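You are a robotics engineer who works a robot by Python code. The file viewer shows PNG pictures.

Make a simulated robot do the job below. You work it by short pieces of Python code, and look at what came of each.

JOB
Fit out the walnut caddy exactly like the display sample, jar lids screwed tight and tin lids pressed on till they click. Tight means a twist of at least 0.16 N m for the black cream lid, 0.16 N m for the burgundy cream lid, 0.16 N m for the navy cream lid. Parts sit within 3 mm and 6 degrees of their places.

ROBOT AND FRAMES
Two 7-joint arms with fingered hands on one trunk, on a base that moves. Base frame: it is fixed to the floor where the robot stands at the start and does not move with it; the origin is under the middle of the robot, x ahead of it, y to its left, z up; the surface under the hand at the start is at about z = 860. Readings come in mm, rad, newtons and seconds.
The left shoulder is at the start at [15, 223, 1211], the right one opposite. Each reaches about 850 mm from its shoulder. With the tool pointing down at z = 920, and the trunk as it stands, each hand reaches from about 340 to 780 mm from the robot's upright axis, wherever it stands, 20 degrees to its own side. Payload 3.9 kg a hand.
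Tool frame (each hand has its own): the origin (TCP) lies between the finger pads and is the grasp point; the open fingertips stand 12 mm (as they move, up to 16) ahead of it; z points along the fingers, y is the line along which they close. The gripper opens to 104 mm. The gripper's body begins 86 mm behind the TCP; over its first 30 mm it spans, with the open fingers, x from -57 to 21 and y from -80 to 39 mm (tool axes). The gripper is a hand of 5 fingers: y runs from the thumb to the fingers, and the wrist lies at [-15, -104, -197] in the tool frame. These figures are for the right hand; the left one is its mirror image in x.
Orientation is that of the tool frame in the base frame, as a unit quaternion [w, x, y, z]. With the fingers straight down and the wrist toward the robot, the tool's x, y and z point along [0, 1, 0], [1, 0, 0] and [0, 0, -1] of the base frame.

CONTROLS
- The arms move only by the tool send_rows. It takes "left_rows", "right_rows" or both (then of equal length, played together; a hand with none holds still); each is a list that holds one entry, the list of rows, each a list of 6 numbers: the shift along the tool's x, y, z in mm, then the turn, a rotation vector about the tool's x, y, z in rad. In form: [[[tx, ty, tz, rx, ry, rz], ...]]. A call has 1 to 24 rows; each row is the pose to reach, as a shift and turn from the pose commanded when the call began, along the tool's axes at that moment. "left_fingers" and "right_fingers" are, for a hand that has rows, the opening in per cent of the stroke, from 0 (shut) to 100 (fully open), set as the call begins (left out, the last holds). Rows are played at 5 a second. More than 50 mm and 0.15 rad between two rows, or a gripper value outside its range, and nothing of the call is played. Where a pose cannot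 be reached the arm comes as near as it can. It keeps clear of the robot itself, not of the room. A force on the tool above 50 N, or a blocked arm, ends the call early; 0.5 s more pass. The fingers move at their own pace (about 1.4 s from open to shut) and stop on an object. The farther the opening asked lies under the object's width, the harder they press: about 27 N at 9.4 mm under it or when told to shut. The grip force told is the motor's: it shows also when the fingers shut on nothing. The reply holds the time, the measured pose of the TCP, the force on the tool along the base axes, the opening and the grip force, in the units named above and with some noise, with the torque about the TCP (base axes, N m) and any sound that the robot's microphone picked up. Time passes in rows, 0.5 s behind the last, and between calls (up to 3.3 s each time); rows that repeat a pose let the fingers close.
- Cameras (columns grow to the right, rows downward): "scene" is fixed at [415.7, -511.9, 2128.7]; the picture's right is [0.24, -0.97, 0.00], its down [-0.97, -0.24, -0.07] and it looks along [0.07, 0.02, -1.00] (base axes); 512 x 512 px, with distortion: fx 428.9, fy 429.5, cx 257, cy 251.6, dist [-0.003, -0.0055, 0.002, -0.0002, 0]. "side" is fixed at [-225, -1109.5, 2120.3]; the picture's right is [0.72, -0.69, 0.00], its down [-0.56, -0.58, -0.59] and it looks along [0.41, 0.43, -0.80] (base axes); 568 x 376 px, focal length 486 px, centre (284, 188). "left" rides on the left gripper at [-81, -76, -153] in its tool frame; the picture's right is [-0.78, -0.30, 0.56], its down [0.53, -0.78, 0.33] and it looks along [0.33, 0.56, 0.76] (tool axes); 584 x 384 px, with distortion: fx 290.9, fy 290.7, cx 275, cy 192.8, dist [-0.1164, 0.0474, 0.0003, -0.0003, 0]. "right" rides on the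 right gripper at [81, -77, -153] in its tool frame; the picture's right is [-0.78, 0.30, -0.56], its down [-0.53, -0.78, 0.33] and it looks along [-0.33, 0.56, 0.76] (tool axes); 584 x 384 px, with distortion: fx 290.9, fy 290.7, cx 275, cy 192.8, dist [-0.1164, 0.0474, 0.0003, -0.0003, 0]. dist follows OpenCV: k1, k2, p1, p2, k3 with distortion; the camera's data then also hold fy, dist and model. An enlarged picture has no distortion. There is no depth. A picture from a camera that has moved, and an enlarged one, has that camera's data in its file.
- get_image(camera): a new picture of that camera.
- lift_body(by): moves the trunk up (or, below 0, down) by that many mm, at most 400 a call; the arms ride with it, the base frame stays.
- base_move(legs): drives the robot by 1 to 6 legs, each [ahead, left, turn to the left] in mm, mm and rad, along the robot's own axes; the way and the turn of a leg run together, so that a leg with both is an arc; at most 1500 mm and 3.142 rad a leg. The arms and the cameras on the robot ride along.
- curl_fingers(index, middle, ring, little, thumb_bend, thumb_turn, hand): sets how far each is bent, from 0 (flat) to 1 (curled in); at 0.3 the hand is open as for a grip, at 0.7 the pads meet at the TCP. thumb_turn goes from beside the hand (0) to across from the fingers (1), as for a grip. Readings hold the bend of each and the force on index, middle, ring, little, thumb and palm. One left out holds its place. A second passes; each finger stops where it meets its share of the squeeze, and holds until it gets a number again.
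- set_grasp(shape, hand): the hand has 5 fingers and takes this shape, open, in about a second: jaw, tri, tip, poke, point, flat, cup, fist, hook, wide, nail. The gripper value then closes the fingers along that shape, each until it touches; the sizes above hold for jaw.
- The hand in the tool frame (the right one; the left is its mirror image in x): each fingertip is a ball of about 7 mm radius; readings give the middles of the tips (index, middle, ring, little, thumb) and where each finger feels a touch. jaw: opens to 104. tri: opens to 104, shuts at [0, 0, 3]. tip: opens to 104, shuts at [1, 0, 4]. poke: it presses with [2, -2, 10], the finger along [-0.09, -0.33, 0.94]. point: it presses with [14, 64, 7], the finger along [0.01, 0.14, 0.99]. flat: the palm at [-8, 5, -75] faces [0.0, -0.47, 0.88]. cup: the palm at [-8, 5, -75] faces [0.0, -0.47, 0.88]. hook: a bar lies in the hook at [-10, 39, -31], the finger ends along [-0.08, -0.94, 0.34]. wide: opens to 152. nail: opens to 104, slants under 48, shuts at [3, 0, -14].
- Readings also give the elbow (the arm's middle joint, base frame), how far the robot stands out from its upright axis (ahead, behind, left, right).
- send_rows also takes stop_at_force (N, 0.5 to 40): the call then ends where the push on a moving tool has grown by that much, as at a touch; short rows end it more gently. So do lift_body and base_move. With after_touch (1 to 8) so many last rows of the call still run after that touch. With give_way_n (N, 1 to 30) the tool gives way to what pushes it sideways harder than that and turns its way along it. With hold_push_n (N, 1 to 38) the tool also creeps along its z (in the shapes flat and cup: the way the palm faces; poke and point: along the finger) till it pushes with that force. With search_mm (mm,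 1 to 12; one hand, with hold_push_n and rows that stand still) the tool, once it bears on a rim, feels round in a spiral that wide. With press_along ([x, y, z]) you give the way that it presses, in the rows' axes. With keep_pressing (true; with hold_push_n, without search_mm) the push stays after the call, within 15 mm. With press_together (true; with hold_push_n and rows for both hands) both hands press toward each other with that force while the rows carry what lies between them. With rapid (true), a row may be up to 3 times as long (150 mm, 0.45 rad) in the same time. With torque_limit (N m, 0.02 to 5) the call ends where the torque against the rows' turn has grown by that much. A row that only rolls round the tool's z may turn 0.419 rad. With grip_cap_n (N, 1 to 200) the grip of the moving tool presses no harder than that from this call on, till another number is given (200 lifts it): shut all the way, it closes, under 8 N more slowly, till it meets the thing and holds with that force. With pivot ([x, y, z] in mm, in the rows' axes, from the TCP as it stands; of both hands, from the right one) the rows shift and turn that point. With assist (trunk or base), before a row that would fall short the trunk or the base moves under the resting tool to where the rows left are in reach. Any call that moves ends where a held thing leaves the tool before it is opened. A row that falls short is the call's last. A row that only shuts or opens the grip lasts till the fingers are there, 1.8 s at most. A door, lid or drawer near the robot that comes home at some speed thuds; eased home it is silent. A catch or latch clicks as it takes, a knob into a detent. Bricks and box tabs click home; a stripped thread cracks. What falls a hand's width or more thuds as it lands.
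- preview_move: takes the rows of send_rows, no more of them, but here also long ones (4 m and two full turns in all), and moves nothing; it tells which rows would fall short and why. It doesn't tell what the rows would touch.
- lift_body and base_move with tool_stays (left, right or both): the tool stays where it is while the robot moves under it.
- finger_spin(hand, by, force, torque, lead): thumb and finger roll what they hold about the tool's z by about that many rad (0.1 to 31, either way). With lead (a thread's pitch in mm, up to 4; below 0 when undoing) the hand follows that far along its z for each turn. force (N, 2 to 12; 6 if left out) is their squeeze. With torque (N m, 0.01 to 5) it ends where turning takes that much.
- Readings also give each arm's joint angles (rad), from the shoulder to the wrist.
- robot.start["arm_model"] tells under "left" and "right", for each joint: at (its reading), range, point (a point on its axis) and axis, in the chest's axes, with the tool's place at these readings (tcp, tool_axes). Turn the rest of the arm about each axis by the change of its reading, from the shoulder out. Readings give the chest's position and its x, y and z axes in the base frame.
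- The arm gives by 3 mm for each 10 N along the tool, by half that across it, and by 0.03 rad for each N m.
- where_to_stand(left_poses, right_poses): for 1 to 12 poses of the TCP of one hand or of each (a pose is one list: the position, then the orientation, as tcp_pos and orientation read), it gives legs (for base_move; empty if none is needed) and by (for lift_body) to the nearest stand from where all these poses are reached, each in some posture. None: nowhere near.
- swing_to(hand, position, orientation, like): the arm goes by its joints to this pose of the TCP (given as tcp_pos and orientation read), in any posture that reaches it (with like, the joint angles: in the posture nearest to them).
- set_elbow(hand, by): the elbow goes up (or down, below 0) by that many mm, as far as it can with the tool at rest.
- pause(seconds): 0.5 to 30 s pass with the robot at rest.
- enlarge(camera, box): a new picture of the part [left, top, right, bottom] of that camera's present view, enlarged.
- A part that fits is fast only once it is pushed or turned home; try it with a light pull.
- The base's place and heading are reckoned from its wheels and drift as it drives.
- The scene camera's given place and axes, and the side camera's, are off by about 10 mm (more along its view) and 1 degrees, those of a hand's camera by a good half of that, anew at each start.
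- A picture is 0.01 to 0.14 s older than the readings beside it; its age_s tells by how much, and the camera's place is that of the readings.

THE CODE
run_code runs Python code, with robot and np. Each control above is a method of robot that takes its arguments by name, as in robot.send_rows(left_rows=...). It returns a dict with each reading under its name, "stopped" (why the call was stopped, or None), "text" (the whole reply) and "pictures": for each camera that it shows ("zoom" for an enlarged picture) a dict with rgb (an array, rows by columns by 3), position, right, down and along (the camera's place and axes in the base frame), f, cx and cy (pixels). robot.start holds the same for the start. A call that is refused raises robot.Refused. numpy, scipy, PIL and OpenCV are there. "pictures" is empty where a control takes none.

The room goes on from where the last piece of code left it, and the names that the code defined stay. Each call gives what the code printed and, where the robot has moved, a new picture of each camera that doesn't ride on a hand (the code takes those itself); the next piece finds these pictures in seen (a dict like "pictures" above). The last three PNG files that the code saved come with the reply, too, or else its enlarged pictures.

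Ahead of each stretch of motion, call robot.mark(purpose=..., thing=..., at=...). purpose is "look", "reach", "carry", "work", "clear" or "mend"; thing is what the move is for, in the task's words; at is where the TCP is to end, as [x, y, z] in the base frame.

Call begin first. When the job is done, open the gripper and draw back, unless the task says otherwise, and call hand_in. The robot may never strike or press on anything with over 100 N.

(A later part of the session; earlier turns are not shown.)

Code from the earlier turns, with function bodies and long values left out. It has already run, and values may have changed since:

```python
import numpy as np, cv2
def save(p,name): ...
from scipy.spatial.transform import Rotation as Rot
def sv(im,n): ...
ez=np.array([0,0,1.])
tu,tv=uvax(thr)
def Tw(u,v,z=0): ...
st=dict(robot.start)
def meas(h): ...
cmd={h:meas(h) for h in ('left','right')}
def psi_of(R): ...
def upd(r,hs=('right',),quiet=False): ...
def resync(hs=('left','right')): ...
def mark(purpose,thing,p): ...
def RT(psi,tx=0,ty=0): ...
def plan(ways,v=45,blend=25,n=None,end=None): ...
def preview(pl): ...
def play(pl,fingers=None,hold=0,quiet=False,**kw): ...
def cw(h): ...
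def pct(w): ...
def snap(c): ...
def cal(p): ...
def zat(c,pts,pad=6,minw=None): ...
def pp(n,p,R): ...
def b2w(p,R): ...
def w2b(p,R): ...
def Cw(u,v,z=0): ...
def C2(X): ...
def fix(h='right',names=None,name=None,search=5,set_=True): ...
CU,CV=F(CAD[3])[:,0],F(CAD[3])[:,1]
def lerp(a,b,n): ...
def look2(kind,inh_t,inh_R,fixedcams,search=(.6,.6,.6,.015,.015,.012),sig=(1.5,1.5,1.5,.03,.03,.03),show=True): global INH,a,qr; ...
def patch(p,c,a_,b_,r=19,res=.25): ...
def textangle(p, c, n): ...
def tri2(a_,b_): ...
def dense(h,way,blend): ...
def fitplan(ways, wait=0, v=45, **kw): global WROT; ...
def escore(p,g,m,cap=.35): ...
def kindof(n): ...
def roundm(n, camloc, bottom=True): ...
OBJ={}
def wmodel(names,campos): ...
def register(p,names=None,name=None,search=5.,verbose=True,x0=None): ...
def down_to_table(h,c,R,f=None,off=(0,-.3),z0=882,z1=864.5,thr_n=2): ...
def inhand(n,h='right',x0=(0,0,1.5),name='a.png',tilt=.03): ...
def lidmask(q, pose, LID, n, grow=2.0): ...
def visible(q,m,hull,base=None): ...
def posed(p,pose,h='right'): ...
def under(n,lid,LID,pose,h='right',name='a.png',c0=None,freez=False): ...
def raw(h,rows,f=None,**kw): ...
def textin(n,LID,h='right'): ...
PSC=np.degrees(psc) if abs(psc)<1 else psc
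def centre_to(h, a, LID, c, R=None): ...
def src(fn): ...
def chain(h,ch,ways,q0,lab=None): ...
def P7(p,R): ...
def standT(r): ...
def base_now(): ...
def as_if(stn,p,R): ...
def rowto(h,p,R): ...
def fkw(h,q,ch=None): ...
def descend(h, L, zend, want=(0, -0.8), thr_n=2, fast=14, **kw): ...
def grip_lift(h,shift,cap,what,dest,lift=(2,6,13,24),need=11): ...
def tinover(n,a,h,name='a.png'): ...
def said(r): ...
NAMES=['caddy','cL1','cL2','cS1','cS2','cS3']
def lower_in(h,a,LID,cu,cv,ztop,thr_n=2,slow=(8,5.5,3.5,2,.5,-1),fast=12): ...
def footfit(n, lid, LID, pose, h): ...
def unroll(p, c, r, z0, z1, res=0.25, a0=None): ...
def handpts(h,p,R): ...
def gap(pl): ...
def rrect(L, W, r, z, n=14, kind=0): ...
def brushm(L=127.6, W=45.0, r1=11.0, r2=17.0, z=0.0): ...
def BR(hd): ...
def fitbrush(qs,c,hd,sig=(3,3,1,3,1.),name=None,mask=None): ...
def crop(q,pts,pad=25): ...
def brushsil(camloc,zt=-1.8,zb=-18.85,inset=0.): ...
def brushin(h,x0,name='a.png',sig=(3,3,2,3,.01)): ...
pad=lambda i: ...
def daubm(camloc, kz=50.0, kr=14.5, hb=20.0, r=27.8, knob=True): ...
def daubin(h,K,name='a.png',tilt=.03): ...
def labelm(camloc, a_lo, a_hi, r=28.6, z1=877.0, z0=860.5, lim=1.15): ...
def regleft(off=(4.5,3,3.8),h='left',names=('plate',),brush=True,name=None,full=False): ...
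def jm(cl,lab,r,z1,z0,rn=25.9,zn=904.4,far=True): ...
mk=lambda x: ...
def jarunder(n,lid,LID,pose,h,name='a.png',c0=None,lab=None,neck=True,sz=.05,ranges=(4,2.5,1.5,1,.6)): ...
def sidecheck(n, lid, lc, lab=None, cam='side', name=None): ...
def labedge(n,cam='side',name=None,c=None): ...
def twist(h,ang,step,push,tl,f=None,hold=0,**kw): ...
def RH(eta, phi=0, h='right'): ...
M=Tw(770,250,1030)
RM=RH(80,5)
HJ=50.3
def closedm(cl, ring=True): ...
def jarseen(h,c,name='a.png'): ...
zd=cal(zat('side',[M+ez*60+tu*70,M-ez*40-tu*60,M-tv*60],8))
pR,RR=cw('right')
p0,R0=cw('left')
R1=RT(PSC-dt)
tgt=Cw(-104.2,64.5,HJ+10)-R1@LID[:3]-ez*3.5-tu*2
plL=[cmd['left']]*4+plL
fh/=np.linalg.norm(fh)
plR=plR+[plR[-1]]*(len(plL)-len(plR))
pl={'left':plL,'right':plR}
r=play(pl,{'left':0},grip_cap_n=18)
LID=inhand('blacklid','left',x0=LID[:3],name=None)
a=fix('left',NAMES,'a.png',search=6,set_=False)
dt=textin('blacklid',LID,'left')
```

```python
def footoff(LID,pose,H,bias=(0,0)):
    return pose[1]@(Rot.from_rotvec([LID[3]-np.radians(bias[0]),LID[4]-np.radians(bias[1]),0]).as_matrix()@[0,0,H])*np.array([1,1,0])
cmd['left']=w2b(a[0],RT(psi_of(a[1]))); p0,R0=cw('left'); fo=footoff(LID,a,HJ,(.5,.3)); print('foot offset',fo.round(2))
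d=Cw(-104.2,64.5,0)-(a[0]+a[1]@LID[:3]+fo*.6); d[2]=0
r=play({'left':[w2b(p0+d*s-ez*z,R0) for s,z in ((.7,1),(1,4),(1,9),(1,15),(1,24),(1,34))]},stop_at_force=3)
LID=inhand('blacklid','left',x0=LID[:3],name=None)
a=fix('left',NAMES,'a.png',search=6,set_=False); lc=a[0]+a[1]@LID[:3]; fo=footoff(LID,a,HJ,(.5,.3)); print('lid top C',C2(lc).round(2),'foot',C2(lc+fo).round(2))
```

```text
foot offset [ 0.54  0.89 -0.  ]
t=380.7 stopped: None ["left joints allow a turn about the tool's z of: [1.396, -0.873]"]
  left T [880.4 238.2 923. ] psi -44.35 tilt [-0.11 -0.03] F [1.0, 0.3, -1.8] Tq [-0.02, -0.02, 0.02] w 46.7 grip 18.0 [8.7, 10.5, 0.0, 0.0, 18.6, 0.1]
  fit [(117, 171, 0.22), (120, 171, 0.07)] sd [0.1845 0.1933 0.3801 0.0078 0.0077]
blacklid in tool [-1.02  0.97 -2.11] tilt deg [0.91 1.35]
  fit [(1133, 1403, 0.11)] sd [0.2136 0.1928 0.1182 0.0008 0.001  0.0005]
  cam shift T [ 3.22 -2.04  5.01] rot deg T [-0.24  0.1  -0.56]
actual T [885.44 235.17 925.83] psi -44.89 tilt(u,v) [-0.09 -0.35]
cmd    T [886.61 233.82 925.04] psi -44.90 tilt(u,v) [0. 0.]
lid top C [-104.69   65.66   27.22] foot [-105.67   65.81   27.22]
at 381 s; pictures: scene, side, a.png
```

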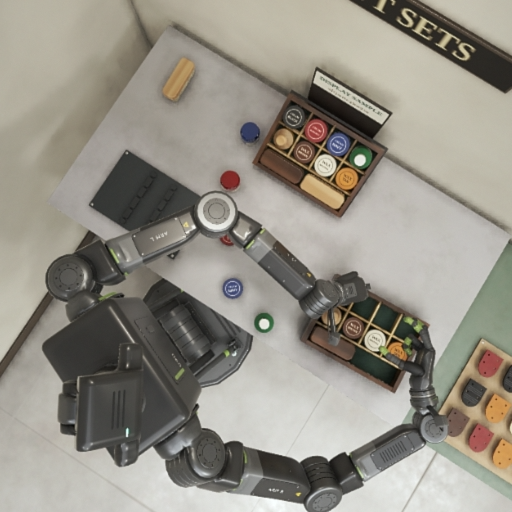

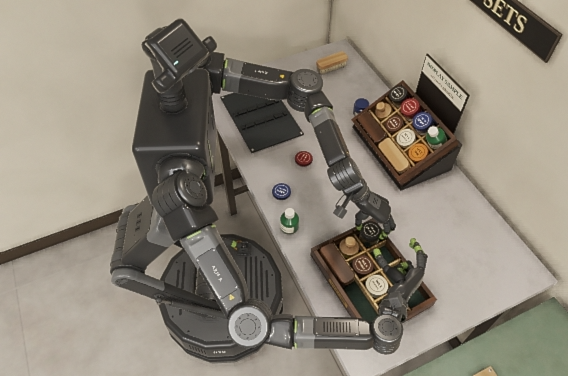

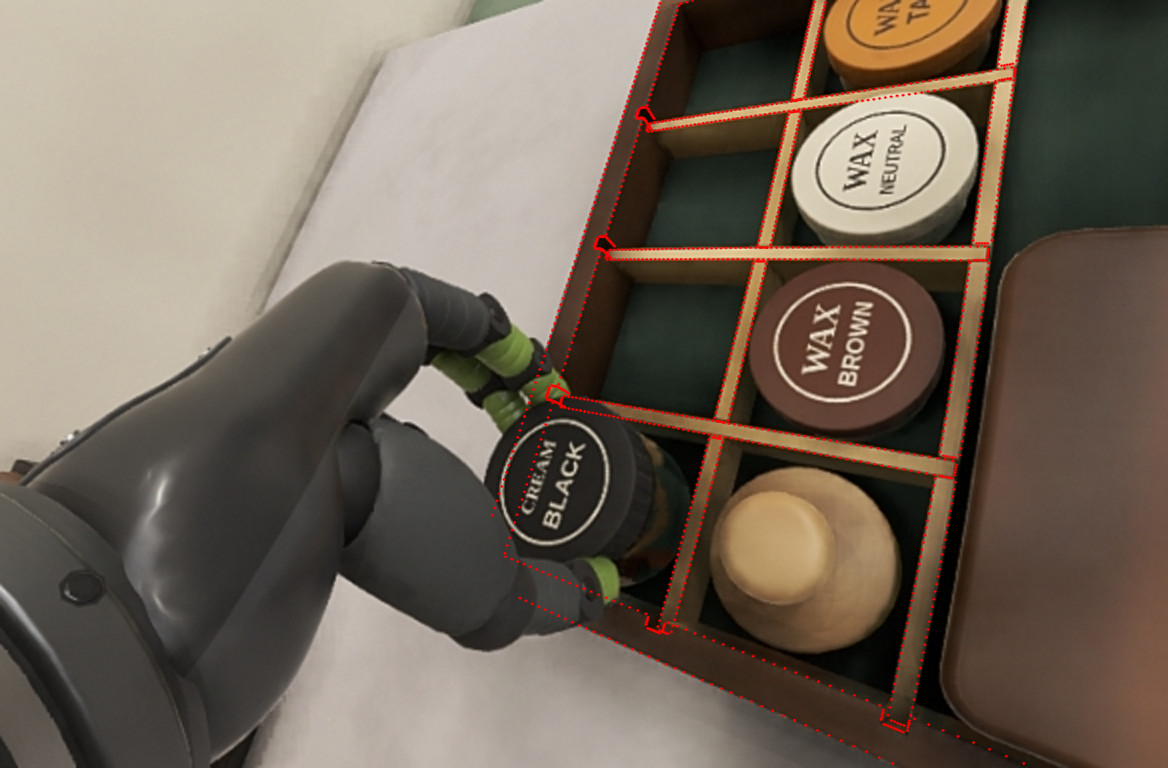

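```python
cmd['left']=w2b(a[0],RT(psi_of(a[1]))); p0,R0=cw('left'); d=Cw(-104.2,64.5,0)-(lc+fo*.7); d[2]=0
r=play({'left':[w2b(p0+d-ez*z,R0) for z in (2.5,5,7,8.5,10,11)]},stop_at_force=3)
LID=inhand('blacklid','left',x0=LID[:3],name=None)
a=fix('left',NAMES,None,search=6,set_=False); lc=a[0]+a[1]@LID[:3]; print('lid top C',C2(lc).round(2))
if np.hypot(*(C2(lc)[:2]-[-104.2,64.5]))<1.8 and C2(lc)[2]<20.5:
    cmd['left']=w2b(a[0],RT(psi_of(a[1]))); p0,R0=cw('left'); mark('clear','black cream jar',p0+ez*60)
    r=play({'left':[w2b(p0,R0)]*3},{'left':pct(68)})
    a=fix('left',NAMES,None,search=6); LID=inhand('blacklid','left',x0=LID[:3]); print('lid top C',C2(a[0]+a[1]@LID[:3]).round(2)); dt=textin('blacklid',LID,'left')
else: sv(np.zeros((8,8,3),np.uint8),'a.png')
```

```text
t=382.4 stopped: stopped in row 6 (left hand): the force on the tool changed by as much as was asked; the commanded pose now lies on the row's line, as far along as the tool got ["left joints allow a turn about the tool's z of: [1.396, -0.873]", "stopped in row 6 (left hand): the force on the tool changed by as much as was asked; the commanded pose now lies on the row's line, as far along as the tool got"]
  left T [882.2 238.3 915.9] psi -44.46 tilt [-0.11 -0.03] F [-0.9, 0.3, -1.5] Tq [-0.02, 0.0, 0.0] w 46.8 grip 17.1 [8.8, 10.6, 0.1, 0.0, 18.6, 0.0]
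  fit [(123, 171, 0.24), (123, 171, 0.05)] sd [0.1841 0.1924 0.3777 0.0078 0.0076]
blacklid in tool [-0.83  0.8  -2.23] tilt deg [0.92 0.9 ]
  fit [(1112, 1375, 0.11)] sd [0.207  0.1899 0.1167 0.0008 0.001  0.0005]
  cam shift T [ 3.65 -1.91  4.78] rot deg T [-0.31  0.09 -0.58]
actual T [887.41 234.13 919.13] psi -44.93 tilt(u,v) [-0.05 -0.33]
cmd    T [882.16 238.32 915.9 ] psi -44.46 tilt(u,v) [ 0.06 -0.1 ]
lid top C [-103.03   64.54   20.64]
at 382 s; pictures: scene, side, a.png
```

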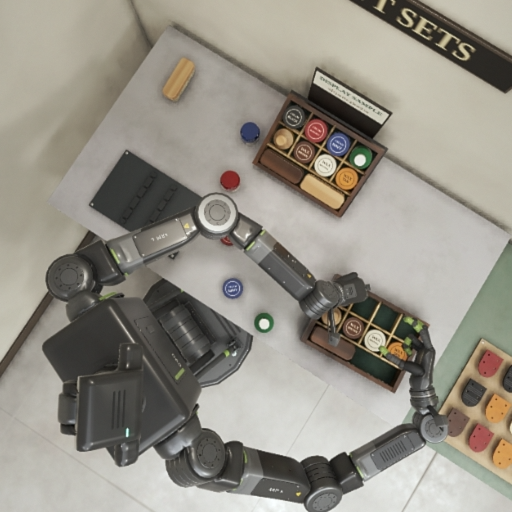

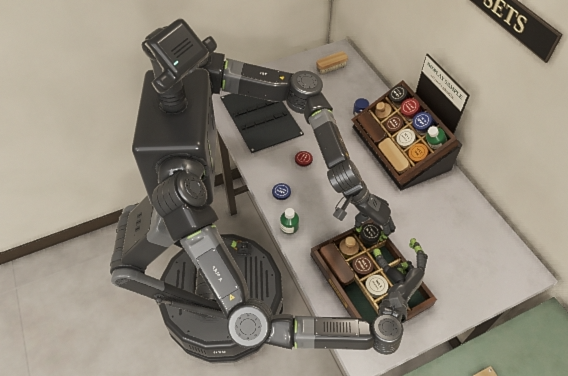

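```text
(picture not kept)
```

```python
cmd['left']=w2b(a[0],RT(psi_of(a[1]))); p0,R0=cw('left'); mark('clear','black cream jar',p0+ez*60)
r=play({'left':[w2b(p0-ez*1-CU*.4,R0)]*3},{'left':pct(68)})
a=fix('left',NAMES,None,search=6); LID=inhand('blacklid','left',x0=LID[:3]); print('lid top C',C2(a[0]+a[1]@LID[:3]).round(2)); dt=textin('blacklid',LID,'left')
p0,R0=cw('left')
for ps in (-45,-55,-63,-72,-80):
    r=robot.preview_move(left_rows=[[rowto('left',p0+ez*60,R0),rowto('left',Cw(-34.7,64.5,60),RT(ps)),rowto('left',Cw(-34.7,64.5,17),RT(ps))]]); print(ps,r['text'].split('\n')[0][:200])
```

```text
t=383.4 stopped: None ["left joints allow a turn about the tool's z of: [1.396, -0.873]"]
  left T [882.3 236.5 913.1] psi -44.46 tilt [-0.11 -0.03] F [-0.9, 0.8, -0.6] Tq [-0.04, 0.02, -0.03] w 67.3 grip 0.0 [0.0, 0.0, 0.0, 0.0, 0.0, 0.0]
  fit [(1073, 1368, 0.1)] sd [0.2114 0.1892 0.1245 0.0008 0.001  0.0005]
  cam shift T [ 2.8  -2.09  5.19] rot deg T [-0.27  0.21 -0.57]
actual T [886.74 233.15 917.68] psi -44.91 tilt(u,v) [-0.11 -0.36]
cmd    T [887.01 234.11 918.13] psi -44.93 tilt(u,v) [0. 0.]
  fit [(126, 171, 0.24), (132, 171, 0.07)] sd [0.183  0.1841 0.3659 0.0076 0.0077]
blacklid in tool [ 0.14  0.92 -3.1 ] tilt deg [-0.11  0.14]
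lid top C [-104.32   64.41   20.06]
text 4.0 score 1.0 psi -44.9
-45 every row is in reach
-55 every row is in reach
-63 every row is in reach
-72 every row is in reach
-80 every row is in reach
at 383 s; pictures: scene, side, a.png
```

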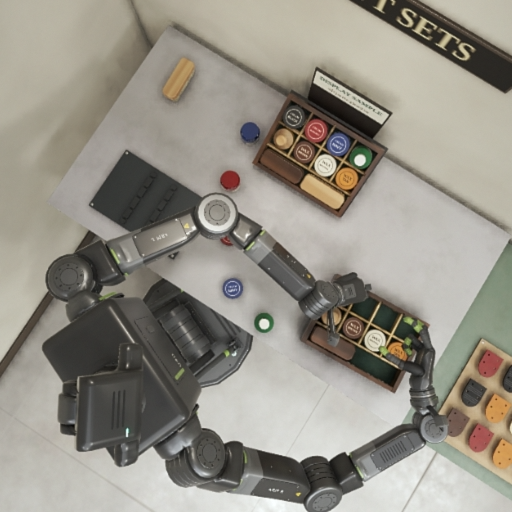

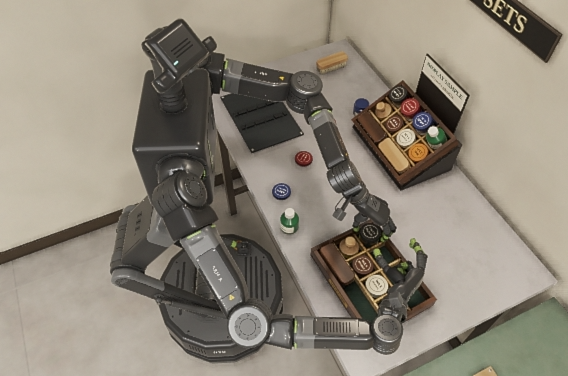

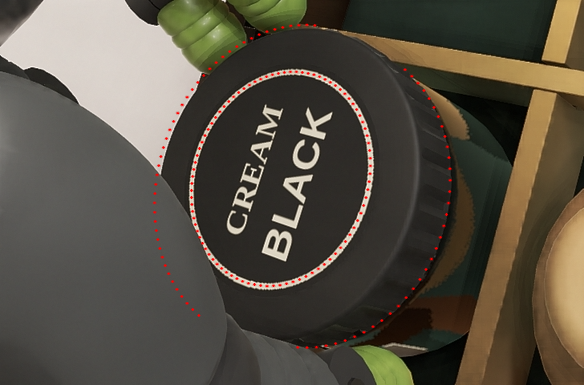

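```python
c=OBJ['redlid']; R1=RT(-98); p0,R0=cw('left')
mark('reach','burgundy cream lid',c)
ways={'left':[(p0+ez*55,R0),(c+ez*85+(p0-c)*np.array([.15,.15,0]),RT(-92)),(c+ez*44,R1)]}
pl,kw=fitplan(ways); print(len(pl['left']),kw); pv=preview({'left':pl['left']+[w2b(c,R1)]})
if 'every row' in pv['text']:
    r=play(pl,{'left':pct(70)},**kw); print(st['left_joint angles'])
    pm=b2w(*meas('left')); L=inhand('redlid','left',x0=pm[1].T@(c-pm[0]-tu*3.5-ez*3.5)); dt=textin('redlid',L,'left')
```

```text
13 {}
preview 14 rows: every row is in reach
left fingertips at the last pose, as now bent (base frame): [[530.0, -428.0, 866.0], [545.0, -436.0, 867.0], [581.0, -401.0, 932.0], [592.0, -406.0, 938.0], [575.0, -358.0, 867.0]]
t=387.7 stopped: None ["left joints allow a turn about the tool's z of: [3.142, -2.618]"]
  left T [512.9 205.8 908.4] psi -97.30 tilt [ 0.09 -0.14] F [0.0, 0.3, 0.2] Tq [0.0, 0.0, 0.04] w 68.7 grip 0.0 [0.1, 0.1, 0.0, 0.1, 0.1, 0.0]
[1.401, 1.134, -1.681, 2.168, 1.562, -0.764, -0.372]
  fit [(134, 171, 0.13), (145, 171, 0.22)] sd [0.1496 0.1677 0.4108 0.0076 0.0079]
redlid in tool [-1.63  4.83 42.49] tilt deg [ 1.33 -0.72]
text -52.0 score 0.9 psi -98.0
at 388 s; pictures: scene, side, a.png
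```

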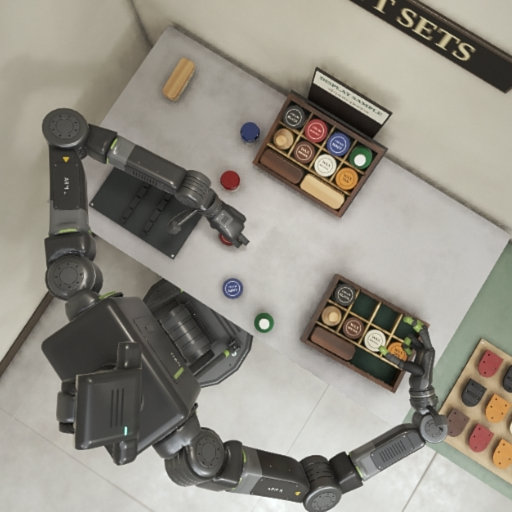

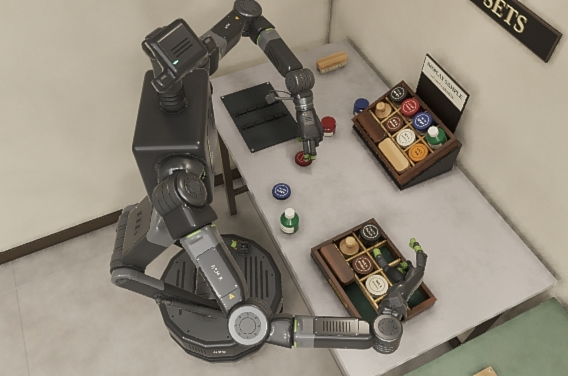

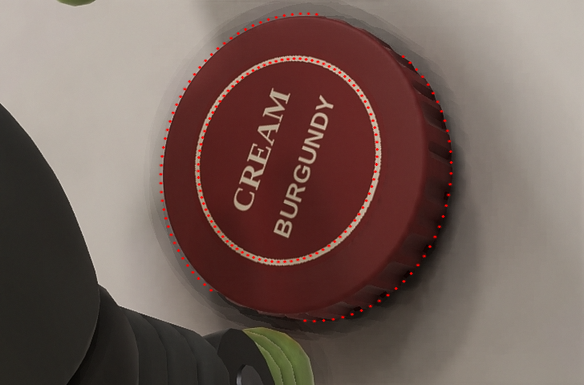

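```python
print('t',st['time'],'L',np.round(L[:3],2)); pp('meas',*b2w(*meas('left')))
cmd['left']=w2b(OBJ['redlid']-pm[1]@L[:3],RT(psi_of(pm[1])))
r=descend('left',L,2.2,want=(1.0,1.2))
L=inhand('redlid','left',x0=(1,1.2,2.2),name=None)
jar=OBJ['redjar'].copy(); OBJ.pop('redlid',None)
if abs(L[2]-2.2)<2.5:
    ok=grip_lift('left',(np.clip(L[0]-1.,-2.5,2.5),np.clip(L[1]-1.2,-2.5,2.5),min(L[2]-2.2,1)),17,'burgundy cream lid',np.r_[jar[:2],912],lift=(2,6,13,26,44))
    LID=inhand('redlid','left',x0=(1.2,1.2,2.)); dt=textin('redlid',LID,'left')
else: sv(np.zeros((8,8,3),np.uint8),'a.png')
```

```text
t 387.7 L [-1.63  4.83 42.49]
meas T [512.92 205.83 908.4 ] psi -97.30 tilt(u,v) [0.1  0.13]
t=390.2 stopped: None ["left joints allow a turn about the tool's z of: [3.316, -2.618]"]
  left T [516.  201.7 868.3] psi -97.41 tilt [ 0.09 -0.14] F [0.1, -1.1, 0.7] Tq [-0.01, -0.01, 0.04] w 68.7 grip 0.2 [0.0, 0.0, 0.0, 0.0, 0.0, 0.1]
  fit [(134, 171, 0.13), (127, 171, 0.06)] sd [0.1634 0.1703 0.3488 0.0076 0.0071]
redlid in tool [ 1.06 -0.    2.09] tilt deg [ 0.11 -0.09]
t=391.7 stopped: None ["left joints allow a turn about the tool's z of: [3.142, -2.618]"]
  left T [515.5 202.8 869.7] psi -97.30 tilt [ 0.09 -0.14] F [0.2, 0.3, 0.0] Tq [0.01, 0.02, 0.03] w 50.4 grip 16.9 [8.8, 7.8, 0.1, 0.1, 16.4, 0.0]
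[[-9.4, 27.6, 4.1], [7.0, 28.7, 4.1], None, None, [-0.1, -28.5, 3.0]]
t=393.2 stopped: None ["left joints allow a turn about the tool's z of: [3.142, -2.618]"]
  left T [514.7 202.8 912.4] psi -97.30 tilt [ 0.39 -0.33] F [0.1, -0.8, -0.8] Tq [-0.01, -0.01, 0.02] w 49.2 grip 17.6 [9.2, 7.7, 0.0, 0.1, 16.7, 0.0]
[[-7.9, 27.6, 4.4], [7.2, 28.3, 3.9], None, None, [-1.5, -29.4, 2.3]]
  fit [(122, 171, 0.13), (122, 171, 0.07)] sd [0.1679 0.1807 0.3629 0.0082 0.0073]
redlid in tool [0.05 2.19 2.  ] tilt deg [ 0.32 -0.25]
text -52.0 score 0.9 psi -97.3
at 393 s; pictures: scene, side, a.png
```

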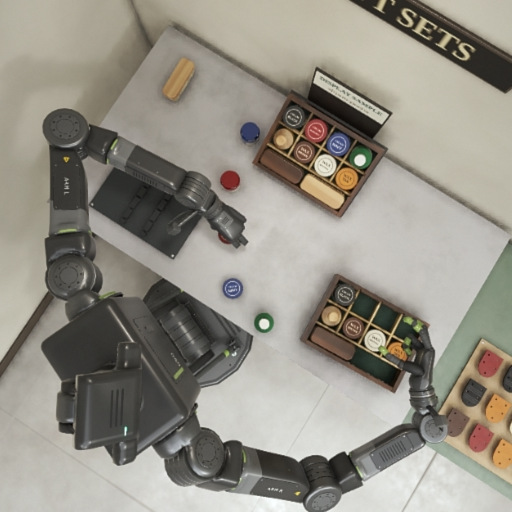

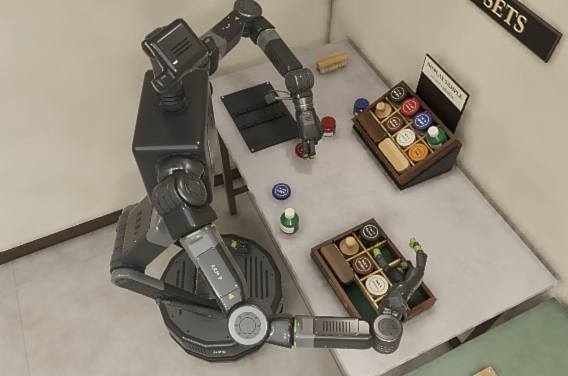

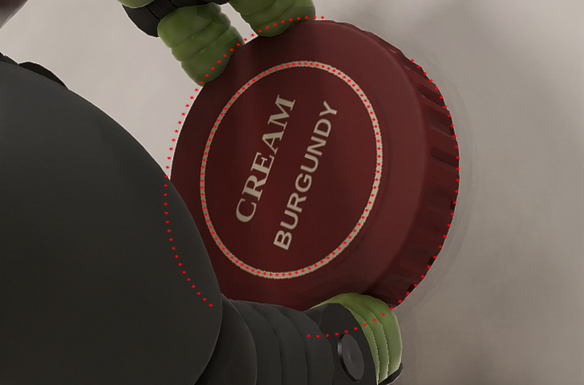

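```python
jar=Tw(434.6,342.2,904.25); OBJ['redjar']=jar.copy()
p0,R0=cw('left'); R1=RT(78)
tgt=np.r_[jar[:2],936]-R1@LID[:3]
ways={'left':[(p0+ez*30+(tgt-p0)*np.array([.3,.3,0]),RT(-45)),(p0+ez*32+(tgt-p0)*np.array([.75,.75,0]),RT(35)),(tgt,R1)]}
pl,kw=fitplan(ways); print(len(pl['left']),kw)
tw=[w2b(np.r_[jar[:2],908],RT(ps)) for ps in np.arange(78,-225,-25)]
pv=preview({'left':pl['left'][2::3]+tw})
pv=preview(pl)
sv(np.zeros((8,8,3),np.uint8),'a.png')
if 'every row' in pv['text']:
    r=play(pl,**kw); print(st['left_touch'],st['left_joint angles'])
    LID=inhand('redlid','left',x0=LID[:3],name=None)
    pm=b2w(*meas('left')); a=(pm[0]+tu*4+tv*2.5+ez*3.7,pm[1])
    x,lc=jarunder('redjar','redlid',LID,a,'left',ranges=(10,7,4,2.5,1.5,1,.6))
    xj,y,e=sidecheck('redjar','redlid',lc,name='b.png')
```

```text
24 {}
preview 21 rows: every row is in reach
left fingertips at the last pose, as now bent (base frame): [[700.0, -333.0, 906.0], [685.0, -342.0, 906.0], [688.0, -382.0, 975.0], [678.0, -389.0, 980.0], [725.0, -395.0, 907.0]]
preview 24 rows: every row is in reach
left fingertips at the last pose, as now bent (base frame): [[731.0, -345.0, 936.0], [716.0, -335.0, 936.0], [683.0, -359.0, 1005.0], [672.0, -353.0, 1010.0], [690.0, -397.0, 937.0]]
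t=398.5 stopped: None ["left joints allow a turn about the tool's z of: [2.269, -0.175]"]
  left T [437.5 340.3 935.1] psi 77.83 tilt [0.36 0.02] F [-1.2, 0.5, -0.1] Tq [0.01, 0.03, -0.01] w 49.3 grip 17.1 [8.4, 7.4, 0.0, 0.1, 15.5, 0.1]
[[-8.3, 27.6, 3.4], [6.6, 28.1, 3.8], None, None, [-1.2, -30.4, 2.3]] [1.737, 0.667, -1.972, 1.756, 1.407, -1.854, 2.798]
  fit [(122, 171, 0.22), (125, 171, 0.06)] sd [0.1819 0.1882 0.38   0.0081 0.0074]
redlid in tool [0.01 1.61 2.07] tilt deg [0.11 0.06]
  fit [(49, 56, 0.08)] sd [0.1302 0.1483 0.05  ]
redjar T [432.57 340.08 904.25] lid top T [439.91 343.18 936.73] need [-7.33 -3.1 ]
side: need along [0.54 0.84] 1.96 lid top if centred 935.58
at 399 s; pictures: scene, side, a.png, b.png
```

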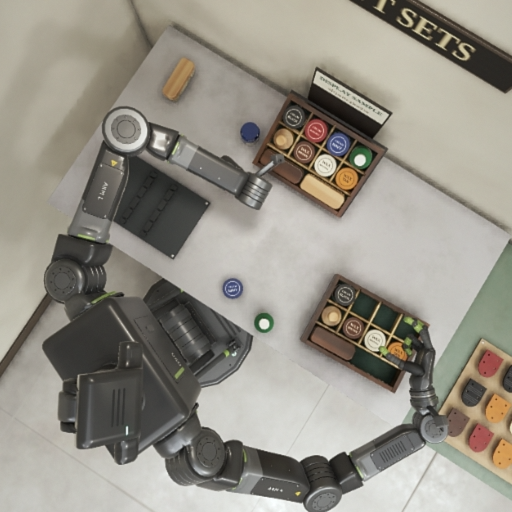

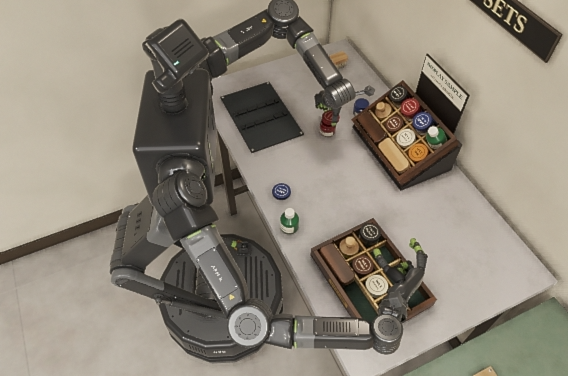

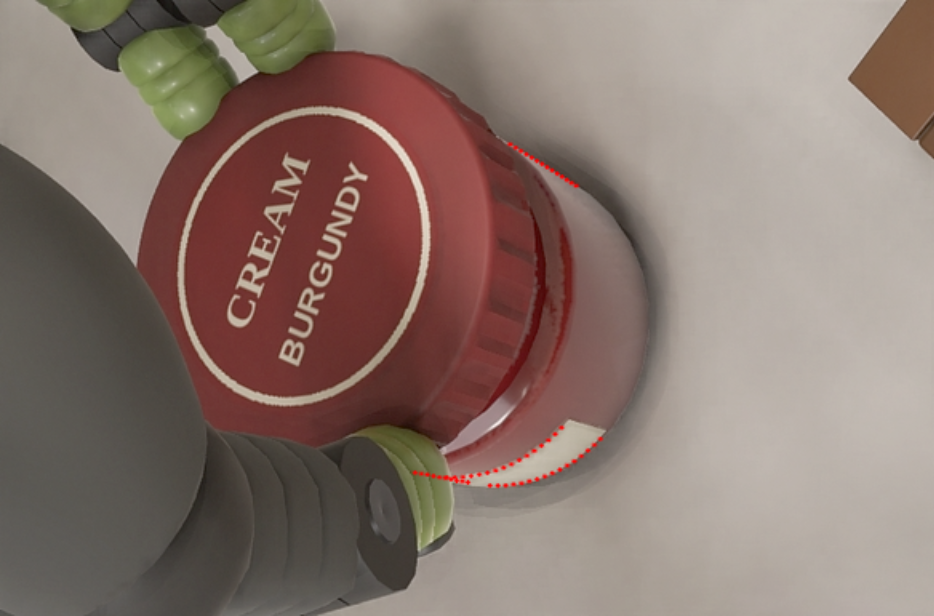

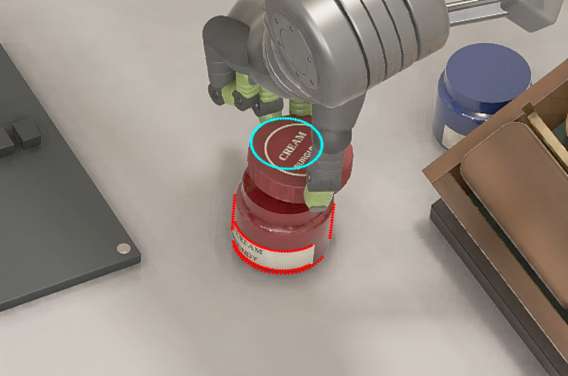

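```python
cmd['left']=w2b(a[0]+(jar-x)*np.array([1,1,0]),RT(psi_of(a[1]))); p0,R0=cw('left'); d=x-lc; d[2]=0
r=play({'left':[w2b(p0+d*s-ez*z,R0) for s,z in ((.7,4),(1,11),(1,16))]})
LID=inhand('redlid','left',x0=LID[:3],name=None)
a2=cw('left'); x,lc=jarunder('redjar','redlid',LID,a2,'left',neck=False)
xj,y,e=sidecheck('redjar','redlid',lc,name='b.png')
```

```text
t=399.5 stopped: None ["left joints allow a turn about the tool's z of: [2.269, -0.175]"]
  left T [431.2 336.9 919.6] psi 77.72 tilt [0.36 0.02] F [0.7, 0.4, -0.3] Tq [-0.02, -0.02, 0.02] w 49.3 grip 16.7 [8.5, 7.6, 0.0, 0.1, 15.7, 0.0]
  fit [(114, 171, 0.23), (125, 171, 0.04)] sd [0.1757 0.184  0.3724 0.0078 0.0076]
redlid in tool [-0.08  1.52  1.92] tilt deg [ 0.14 -0.05]
  fit [(43, 54, 0.1)] sd [0.1492 0.1522 0.05  ]
redjar T [434.94 342.76 904.25] lid top T [434.72 342.26 920.88] need [0.22 0.5 ]
side: need along [0.54 0.84] 0.69 lid top if centred 919.79
at 400 s; pictures: scene, side, a.png, b.png
```

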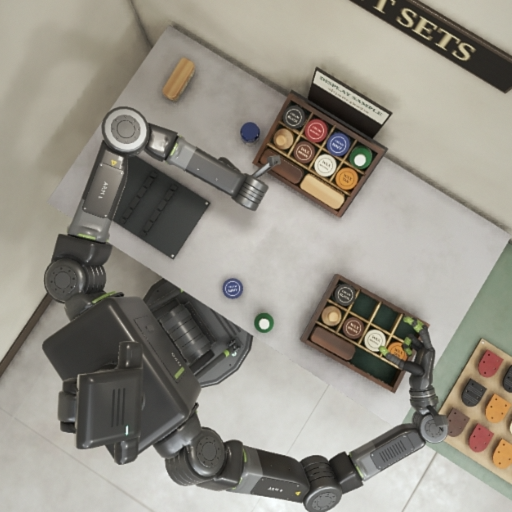

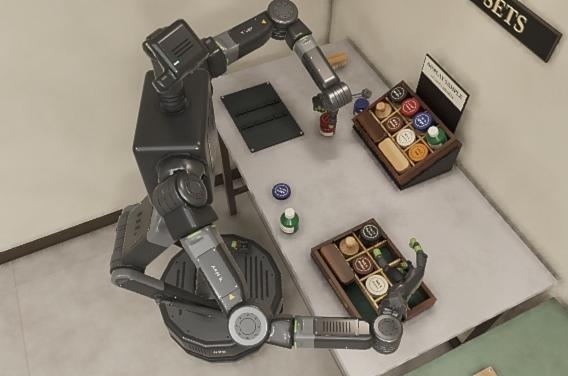

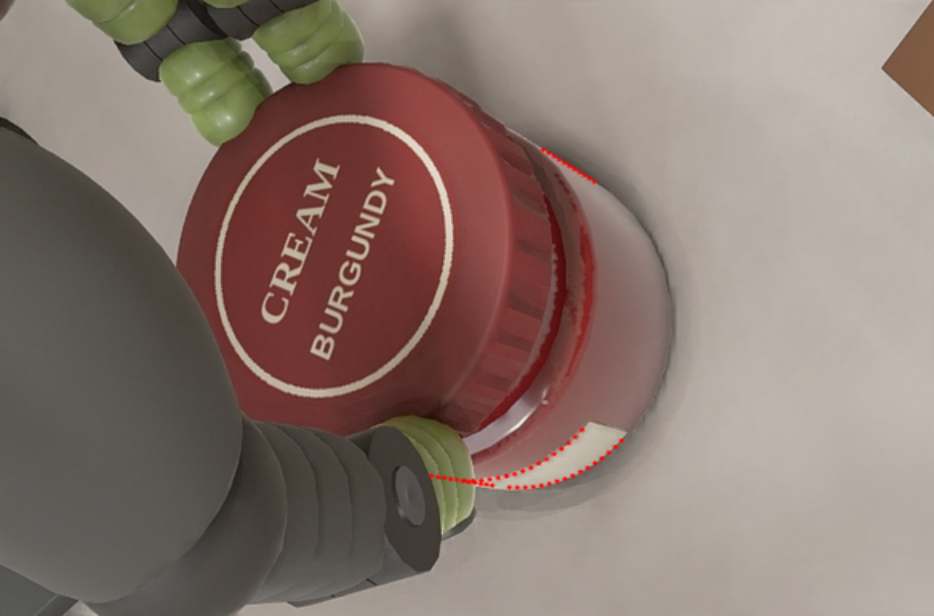

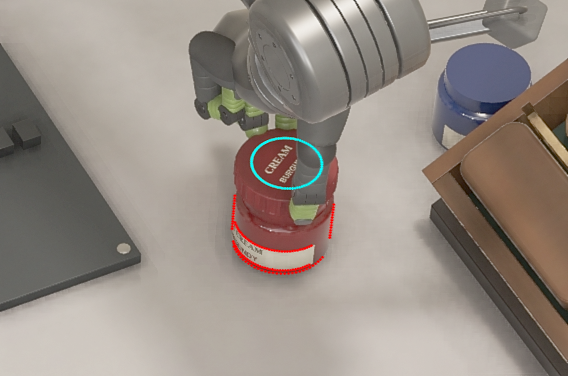

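```python
p0,R0=cw('left'); d=tu*.4+tv*.6
mark('work','burgundy cream lid',np.r_[jar[:2],908])
r=play({'left':[w2b(p0+d-ez*z,R0) for z in (2.5,4.5,6,7.5,9,10.5,12,13.5,15)]},stop_at_force=4)
LID=inhand('redlid','left',x0=LID[:3],name=None)
xj,y,e=sidecheck('redjar','redlid',np.r_[0,0,911.5]); im0=labedge('redjar')
if y[1]<912.6 and np.degrees(np.hypot(LID[3],LID[4]))<2:
    r=twist('left',np.radians(282),.235,7,.2); print(st['left_touch'],st['left_joint angles'])
    LID=inhand('redlid','left',x0=LID[:3]-[0,0,1.5],name='a.png'); dt=textin('redlid',LID,'left')
    xj,y,e=sidecheck('redjar','redlid',np.r_[0,0,908.5],name='b.png')
im1=labedge('redjar'); sv((255*(np.vstack([im0,im1])/255.)**.6).astype(np.uint8),'c.png')
```

```text
t=401.6 stopped: stopped in row 8 (left hand): the force on the tool changed by as much as was asked; the commanded pose now lies on the row's line, as far along as the tool got ["left joints allow a turn about the tool's z of: [2.269, -0.175]", "stopped in row 8 (left hand): the force on the tool changed by as much as was asked; the commanded pose now lies on the row's line, as far along as the tool got"]
  left T [431.  337.7 910.9] psi 77.50 tilt [ 0.41 -0.23] F [1.0, -0.9, 1.3] Tq [0.03, 0.0, -0.04] w 49.4 grip 17.0 [8.8, 7.6, 0.0, 0.1, 16.3, 0.0]
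  fit [(121, 171, 0.2), (126, 171, 0.05)] sd [0.175  0.1829 0.3684 0.0078 0.0075]
redlid in tool [-0.19  1.4   1.65] tilt deg [0.04 0.39]
side: need along [0.54 0.84] -0.06 lid top if centred 911.72
t=406.2 stopped: None ["left joints allow a turn about the tool's z of: [0.524, -2.443]"]
  left T [430.5 336.  905.8] psi 156.12 tilt [ 0.24 -0.27] F [-1.2, 0.7, 6.1] Tq [0.07, 0.04, 0.04] w 48.9 grip 17.2 [9.5, 8.1, 0.0, 0.1, 15.6, 0.0]

[[-9.1, 27.9, 4.0], [7.8, 25.9, 3.1], None, None, [-1.0, -29.3, 2.9]] [1.58, 0.667, -1.862, 1.271, 1.983, -1.829, -2.594]
  fit [(114, 171, 0.21), (118, 171, 0.06)] sd [0.1974 0.2083 0.3988 0.008  0.0075]
redlid in tool [-0.19  1.64 -0.31] tilt deg [-0.15  0.23]
text -158.0 score 1.0 psi 156.1
side: need along [0.54 0.84] -0.04 lid top if centred 908.61
at 406 s; pictures: scene, side, a.png, b.png, c.png
```

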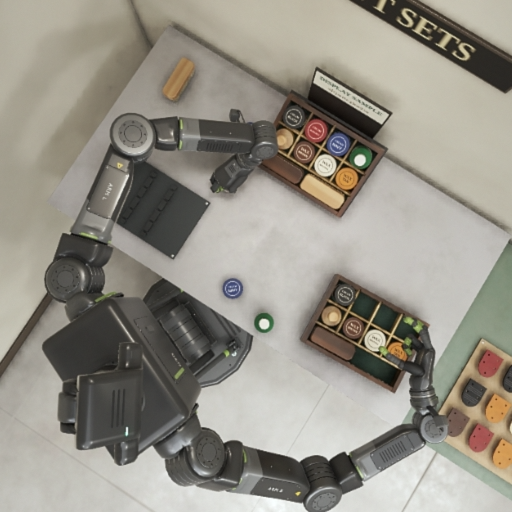

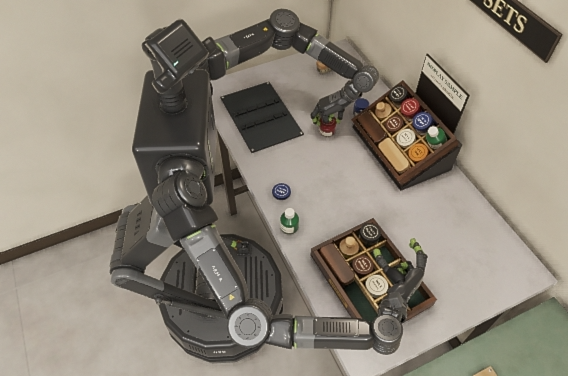

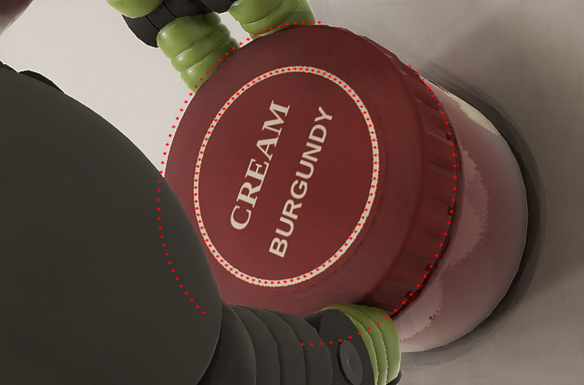

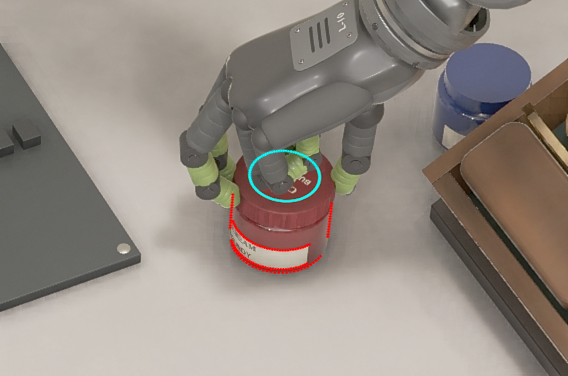

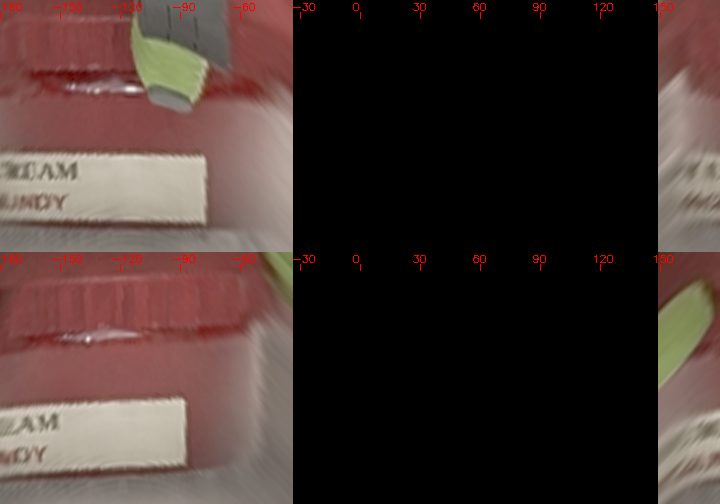

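```python
OBJ.pop('redjar',None)
mark('carry','burgundy cream jar',M+ez*33)
p0,R0=cw('left')
r=play({'left':[w2b(p0+ez*z,RT(psi_of(R0))) for z in (4,8,15,27,45)]}); print(st['left_touch']); resync()
LID=inhand('redlid','left',x0=LID[:3],name='a.png')
p0,R0=cw('left'); pR,RR=cw('right')
ways={'left':[(Tw(500,295,1000),RT(-168)),(Tw(660,258,1050),RT(-85)),(M+ez*33,RT(-28))]}
plL,kw=fitplan(ways,blend=60); plL=plL['left']; plR=plan({'right':[(M-RM[:,2]*80,RM)]},v=30)['right']; plR=[cmd['right']]*(len(plL)-len(plR))+plR
pl={'left':plL,'right':plR}; print(len(plL),kw); pv=preview(pl); print(gap(pl))
```

```text
t=407.6 stopped: None ["left joints allow a turn about the tool's z of: [0.524, -5.236]"]
  left T [429.8 338.  947.3] psi 155.86 tilt [ 0.2  -0.16] F [-0.8, 0.0, -1.1] Tq [0.02, 0.02, -0.01] w 48.9 grip 17.5 [9.1, 7.8, 0.1, 0.0, 16.4, 0.1]
[[-8.2, 27.6, 3.6], [8.3, 27.2, 2.7], None, None, [-1.0, -29.5, 3.0]]
  fit [(113, 171, 0.24), (122, 171, 0.07)] sd [0.1883 0.1985 0.3913 0.0081 0.0079]
redlid in tool [-0.62  1.24 -0.24] tilt deg [0.29 1.63]
24 {}
preview 24 rows: every row is in reach
left fingertips at the last pose, as now bent (base frame): [[529.0, -683.0, 1064.0], [541.0, -670.0, 1065.0], [529.0, -634.0, 1134.0], [537.0, -624.0, 1139.0], [490.0, -629.0, 1065.0]]
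right fingertips at the last pose, as now bent (base frame): [[518.0, -741.0, 1051.0], [518.0, -743.0, 1034.0], [441.0, -769.0, 1022.0], [436.0, -775.0, 1012.0], [434.0, -697.0, 1042.0]]
[511. 510. 493. 472. 453. 435. 419. 404. 386. 369. 352. 334. 317. 300.
 284. 269. 246. 210. 174. 140. 102.  68.  47.  40.]
at 408 s; pictures: scene, side, a.png
```

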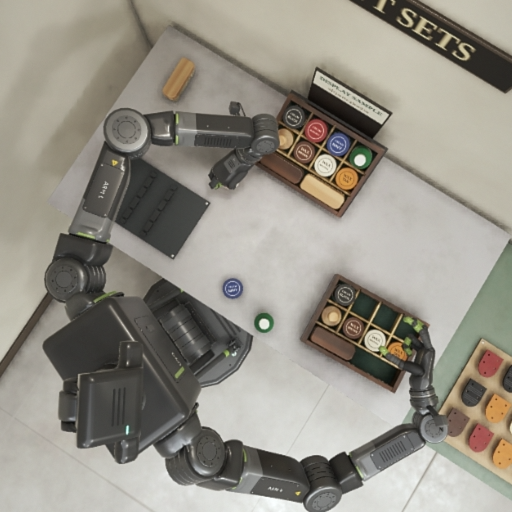

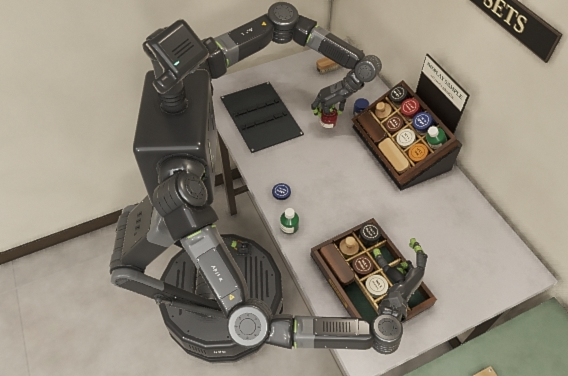

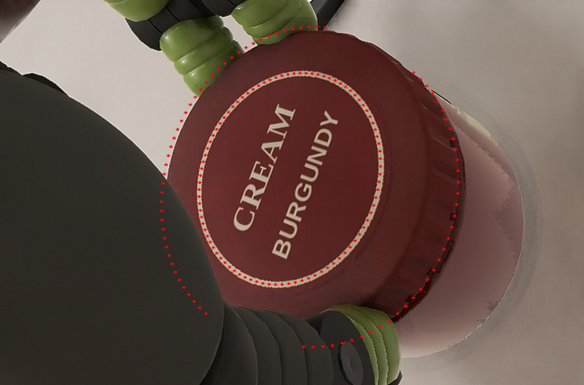

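```python
r=play(pl,**kw); print(st['left_touch'],st['left_joint angles'],st['right_joint angles'])
LID=inhand('redlid','left',x0=LID[:3],name=None)
HJ=51.5
pl_=b2w(*meas('left')); c=pl_[0]+ez*2.2
xj,pr=jarseen('right',c)
```

```text
t=413.7 stopped: None ["left joints allow a turn about the tool's z of: [2.618, -1.396]", "right joints allow a turn about the tool's z of: [2.443, -1.745]"]
  left T [ 769.2  250.9 1063.1] psi -28.10 tilt [-0.13  0.32] F [0.4, -0.5, -0.7] Tq [-0.05, 0.0, -0.03] w 48.7 grip 17.3 [9.4, 8.4, 0.1, 0.0, 16.8, 0.0]
  right T [ 850.4  234.6 1036.5] psi -9.87 tilt [27.51 50.02] F [-0.1, 0.0, 0.6] Tq [0.01, 0.02, 0.01] w 82.1 grip 0.1 [0.0, 0.0, 0.1, 0.1, 0.1, 0.0]
[[-8.4, 28.0, 2.4], [7.1, 27.6, 3.4], None, None, [-1.5, -28.8, 1.4]] [2.173, 0.086, -2.037, 1.679, 1.445, -1.045, 1.546] [0.59, 0.855, -0.597, 1.607, 2.337, -0.738, 0.18]
  fit [(117, 171, 0.19), (124, 171, 0.05)] sd [0.1786 0.1886 0.372  0.008  0.0075]
redlid in tool [-0.44  1.58 -0.29] tilt deg [0.43 1.46]
  fit [(122, 172, 0.17)] sd [0.3837 0.3697 0.178 ]
lid top T [ 772.29  248.02 1065.19] prior [ 769.16  250.93 1065.3 ] in tool [35.36 -0.15 76.46]
at 414 s; pictures: scene, side, a.png
```

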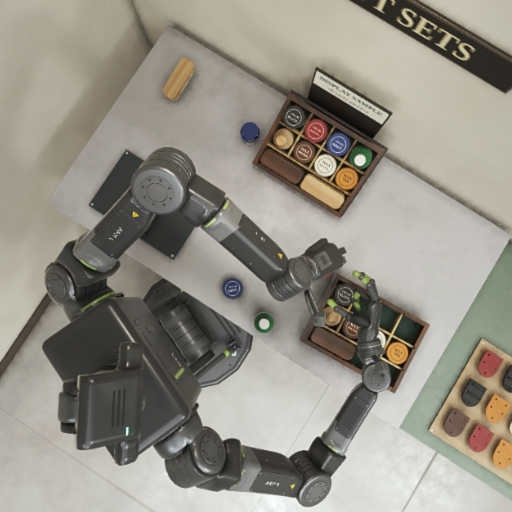

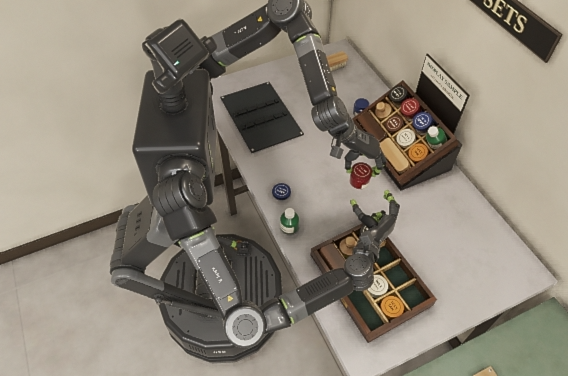

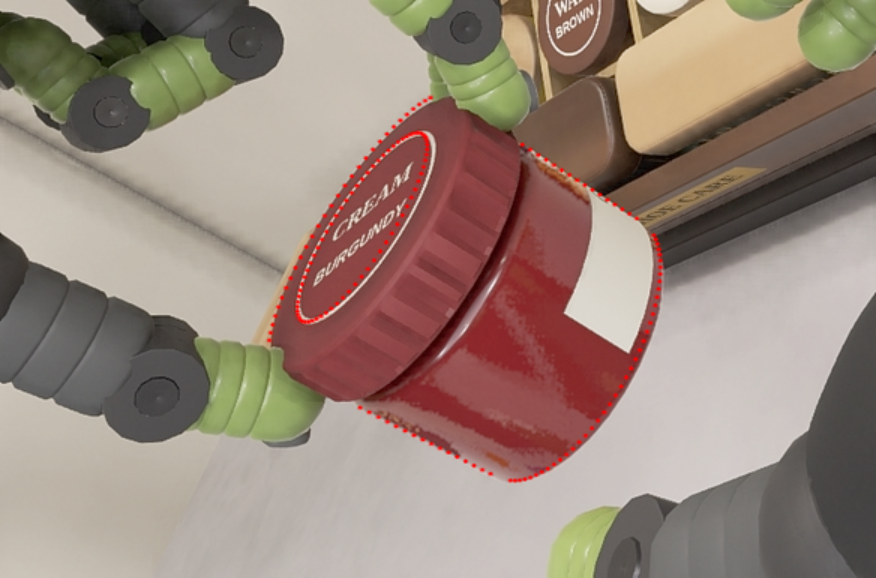

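```python
cmd['right']=w2b(pr[0],RM); p0,R0=cw('right')
gp=xj-ez*35.3; g=gp-RM@[1.5,-2.2,2.0]
mark('reach','burgundy cream jar',g)
lat=(g-p0)-RM[:,2]*((g-p0)@RM[:,2]); al=(g-p0)@RM[:,2]
pl=[w2b(p0+lat*s+RM[:,2]*al*t,RM) for s,t in ((.7,.2),(1,.45),(1,.7),(1,.88),(1,.97),(1,1))]
r=play({'right':pl},{'right':pct(76)},stop_at_force=3)
xj2,pr=jarseen('right',xj,name=None); gt=pr[1].T@(xj2-ez*35.3-pr[0]); print('grip point in tool',gt.round(2))
if r['stopped'] is None and np.linalg.norm(gt-[0,-1.2,2])<5:
    st['right_touch']=None
    r=raw('right',[[float(gt[0]),float(gt[1]+1.2),float(gt[2]-2),0,0,0]]*6,0,grip_cap_n=21); upd(r,('left',)); print(st['right_touch'],st['left_touch'],st.get('left_mean force'),st.get('right_mean force'))
save(snap('right'),'a.png')
zd=cal(zat('side',[M+ez*60+tu*70,M-ez*40-tu*60,M-tv*60],8)); save(zd,'c.png')
```

```text
t=417.3 stopped: None ["right joints allow a turn about the tool's z of: [2.793, -1.92]"]
  right T [ 773.9  251.9 1029.3] psi -9.87 tilt [27.51 50.02] F [-0.2, -0.9, 0.8] Tq [0.0, -0.02, 0.02] w 75.5 grip 0.0 [0.0, 0.0, 0.0, 0.0, 0.1, 0.0]
  fit [(109, 172, 0.15)] sd [0.3241 0.291  0.176 ]
lid top T [ 768.32  250.58 1062.73] prior [ 772.29  248.02 1065.19] in tool [33.76 -2.26  2.38]
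grip point in tool [-1.41 -2.27  5.4 ]
t=419.0 stopped: None ["right joints allow a turn about the tool's z of: [2.793, -2.094]"]
  right T [ 770.2  252.2 1029.1] psi -9.87 tilt [27.51 50.02] F [0.5, 0.5, -0.5] Tq [0.0, 0.0, -0.01] w 50.4 grip 20.8 [9.4, 8.9, 0.0, 0.1, 18.0, 0.0]

t=419.0 stopped: None ["right joints allow a turn about the tool's z of: [2.793, -2.094]"]
  left T [ 770.6  249.5 1063. ] psi -28.14 tilt [-0.13  0.32] F [-1.0, 0.5, -1.9] Tq [-0.03, 0.04, 0.0] w 48.5 grip 17.2 [8.8, 8.0, 0.0, 0.1, 16.8, 0.0]
[[9.0, 27.0, 3.5], [-9.3, 27.2, 2.1], None, None, [-1.0, -29.8, 2.1]] [[-8.7, 27.9, 2.8], [7.5, 26.6, 2.7], None, None, [-0.3, -29.2, 1.6]] [-0.34, -0.05, -1.29] [0.48, -0.01, 0.09]
at 419 s; pictures: scene, side, a.png, c.png
```

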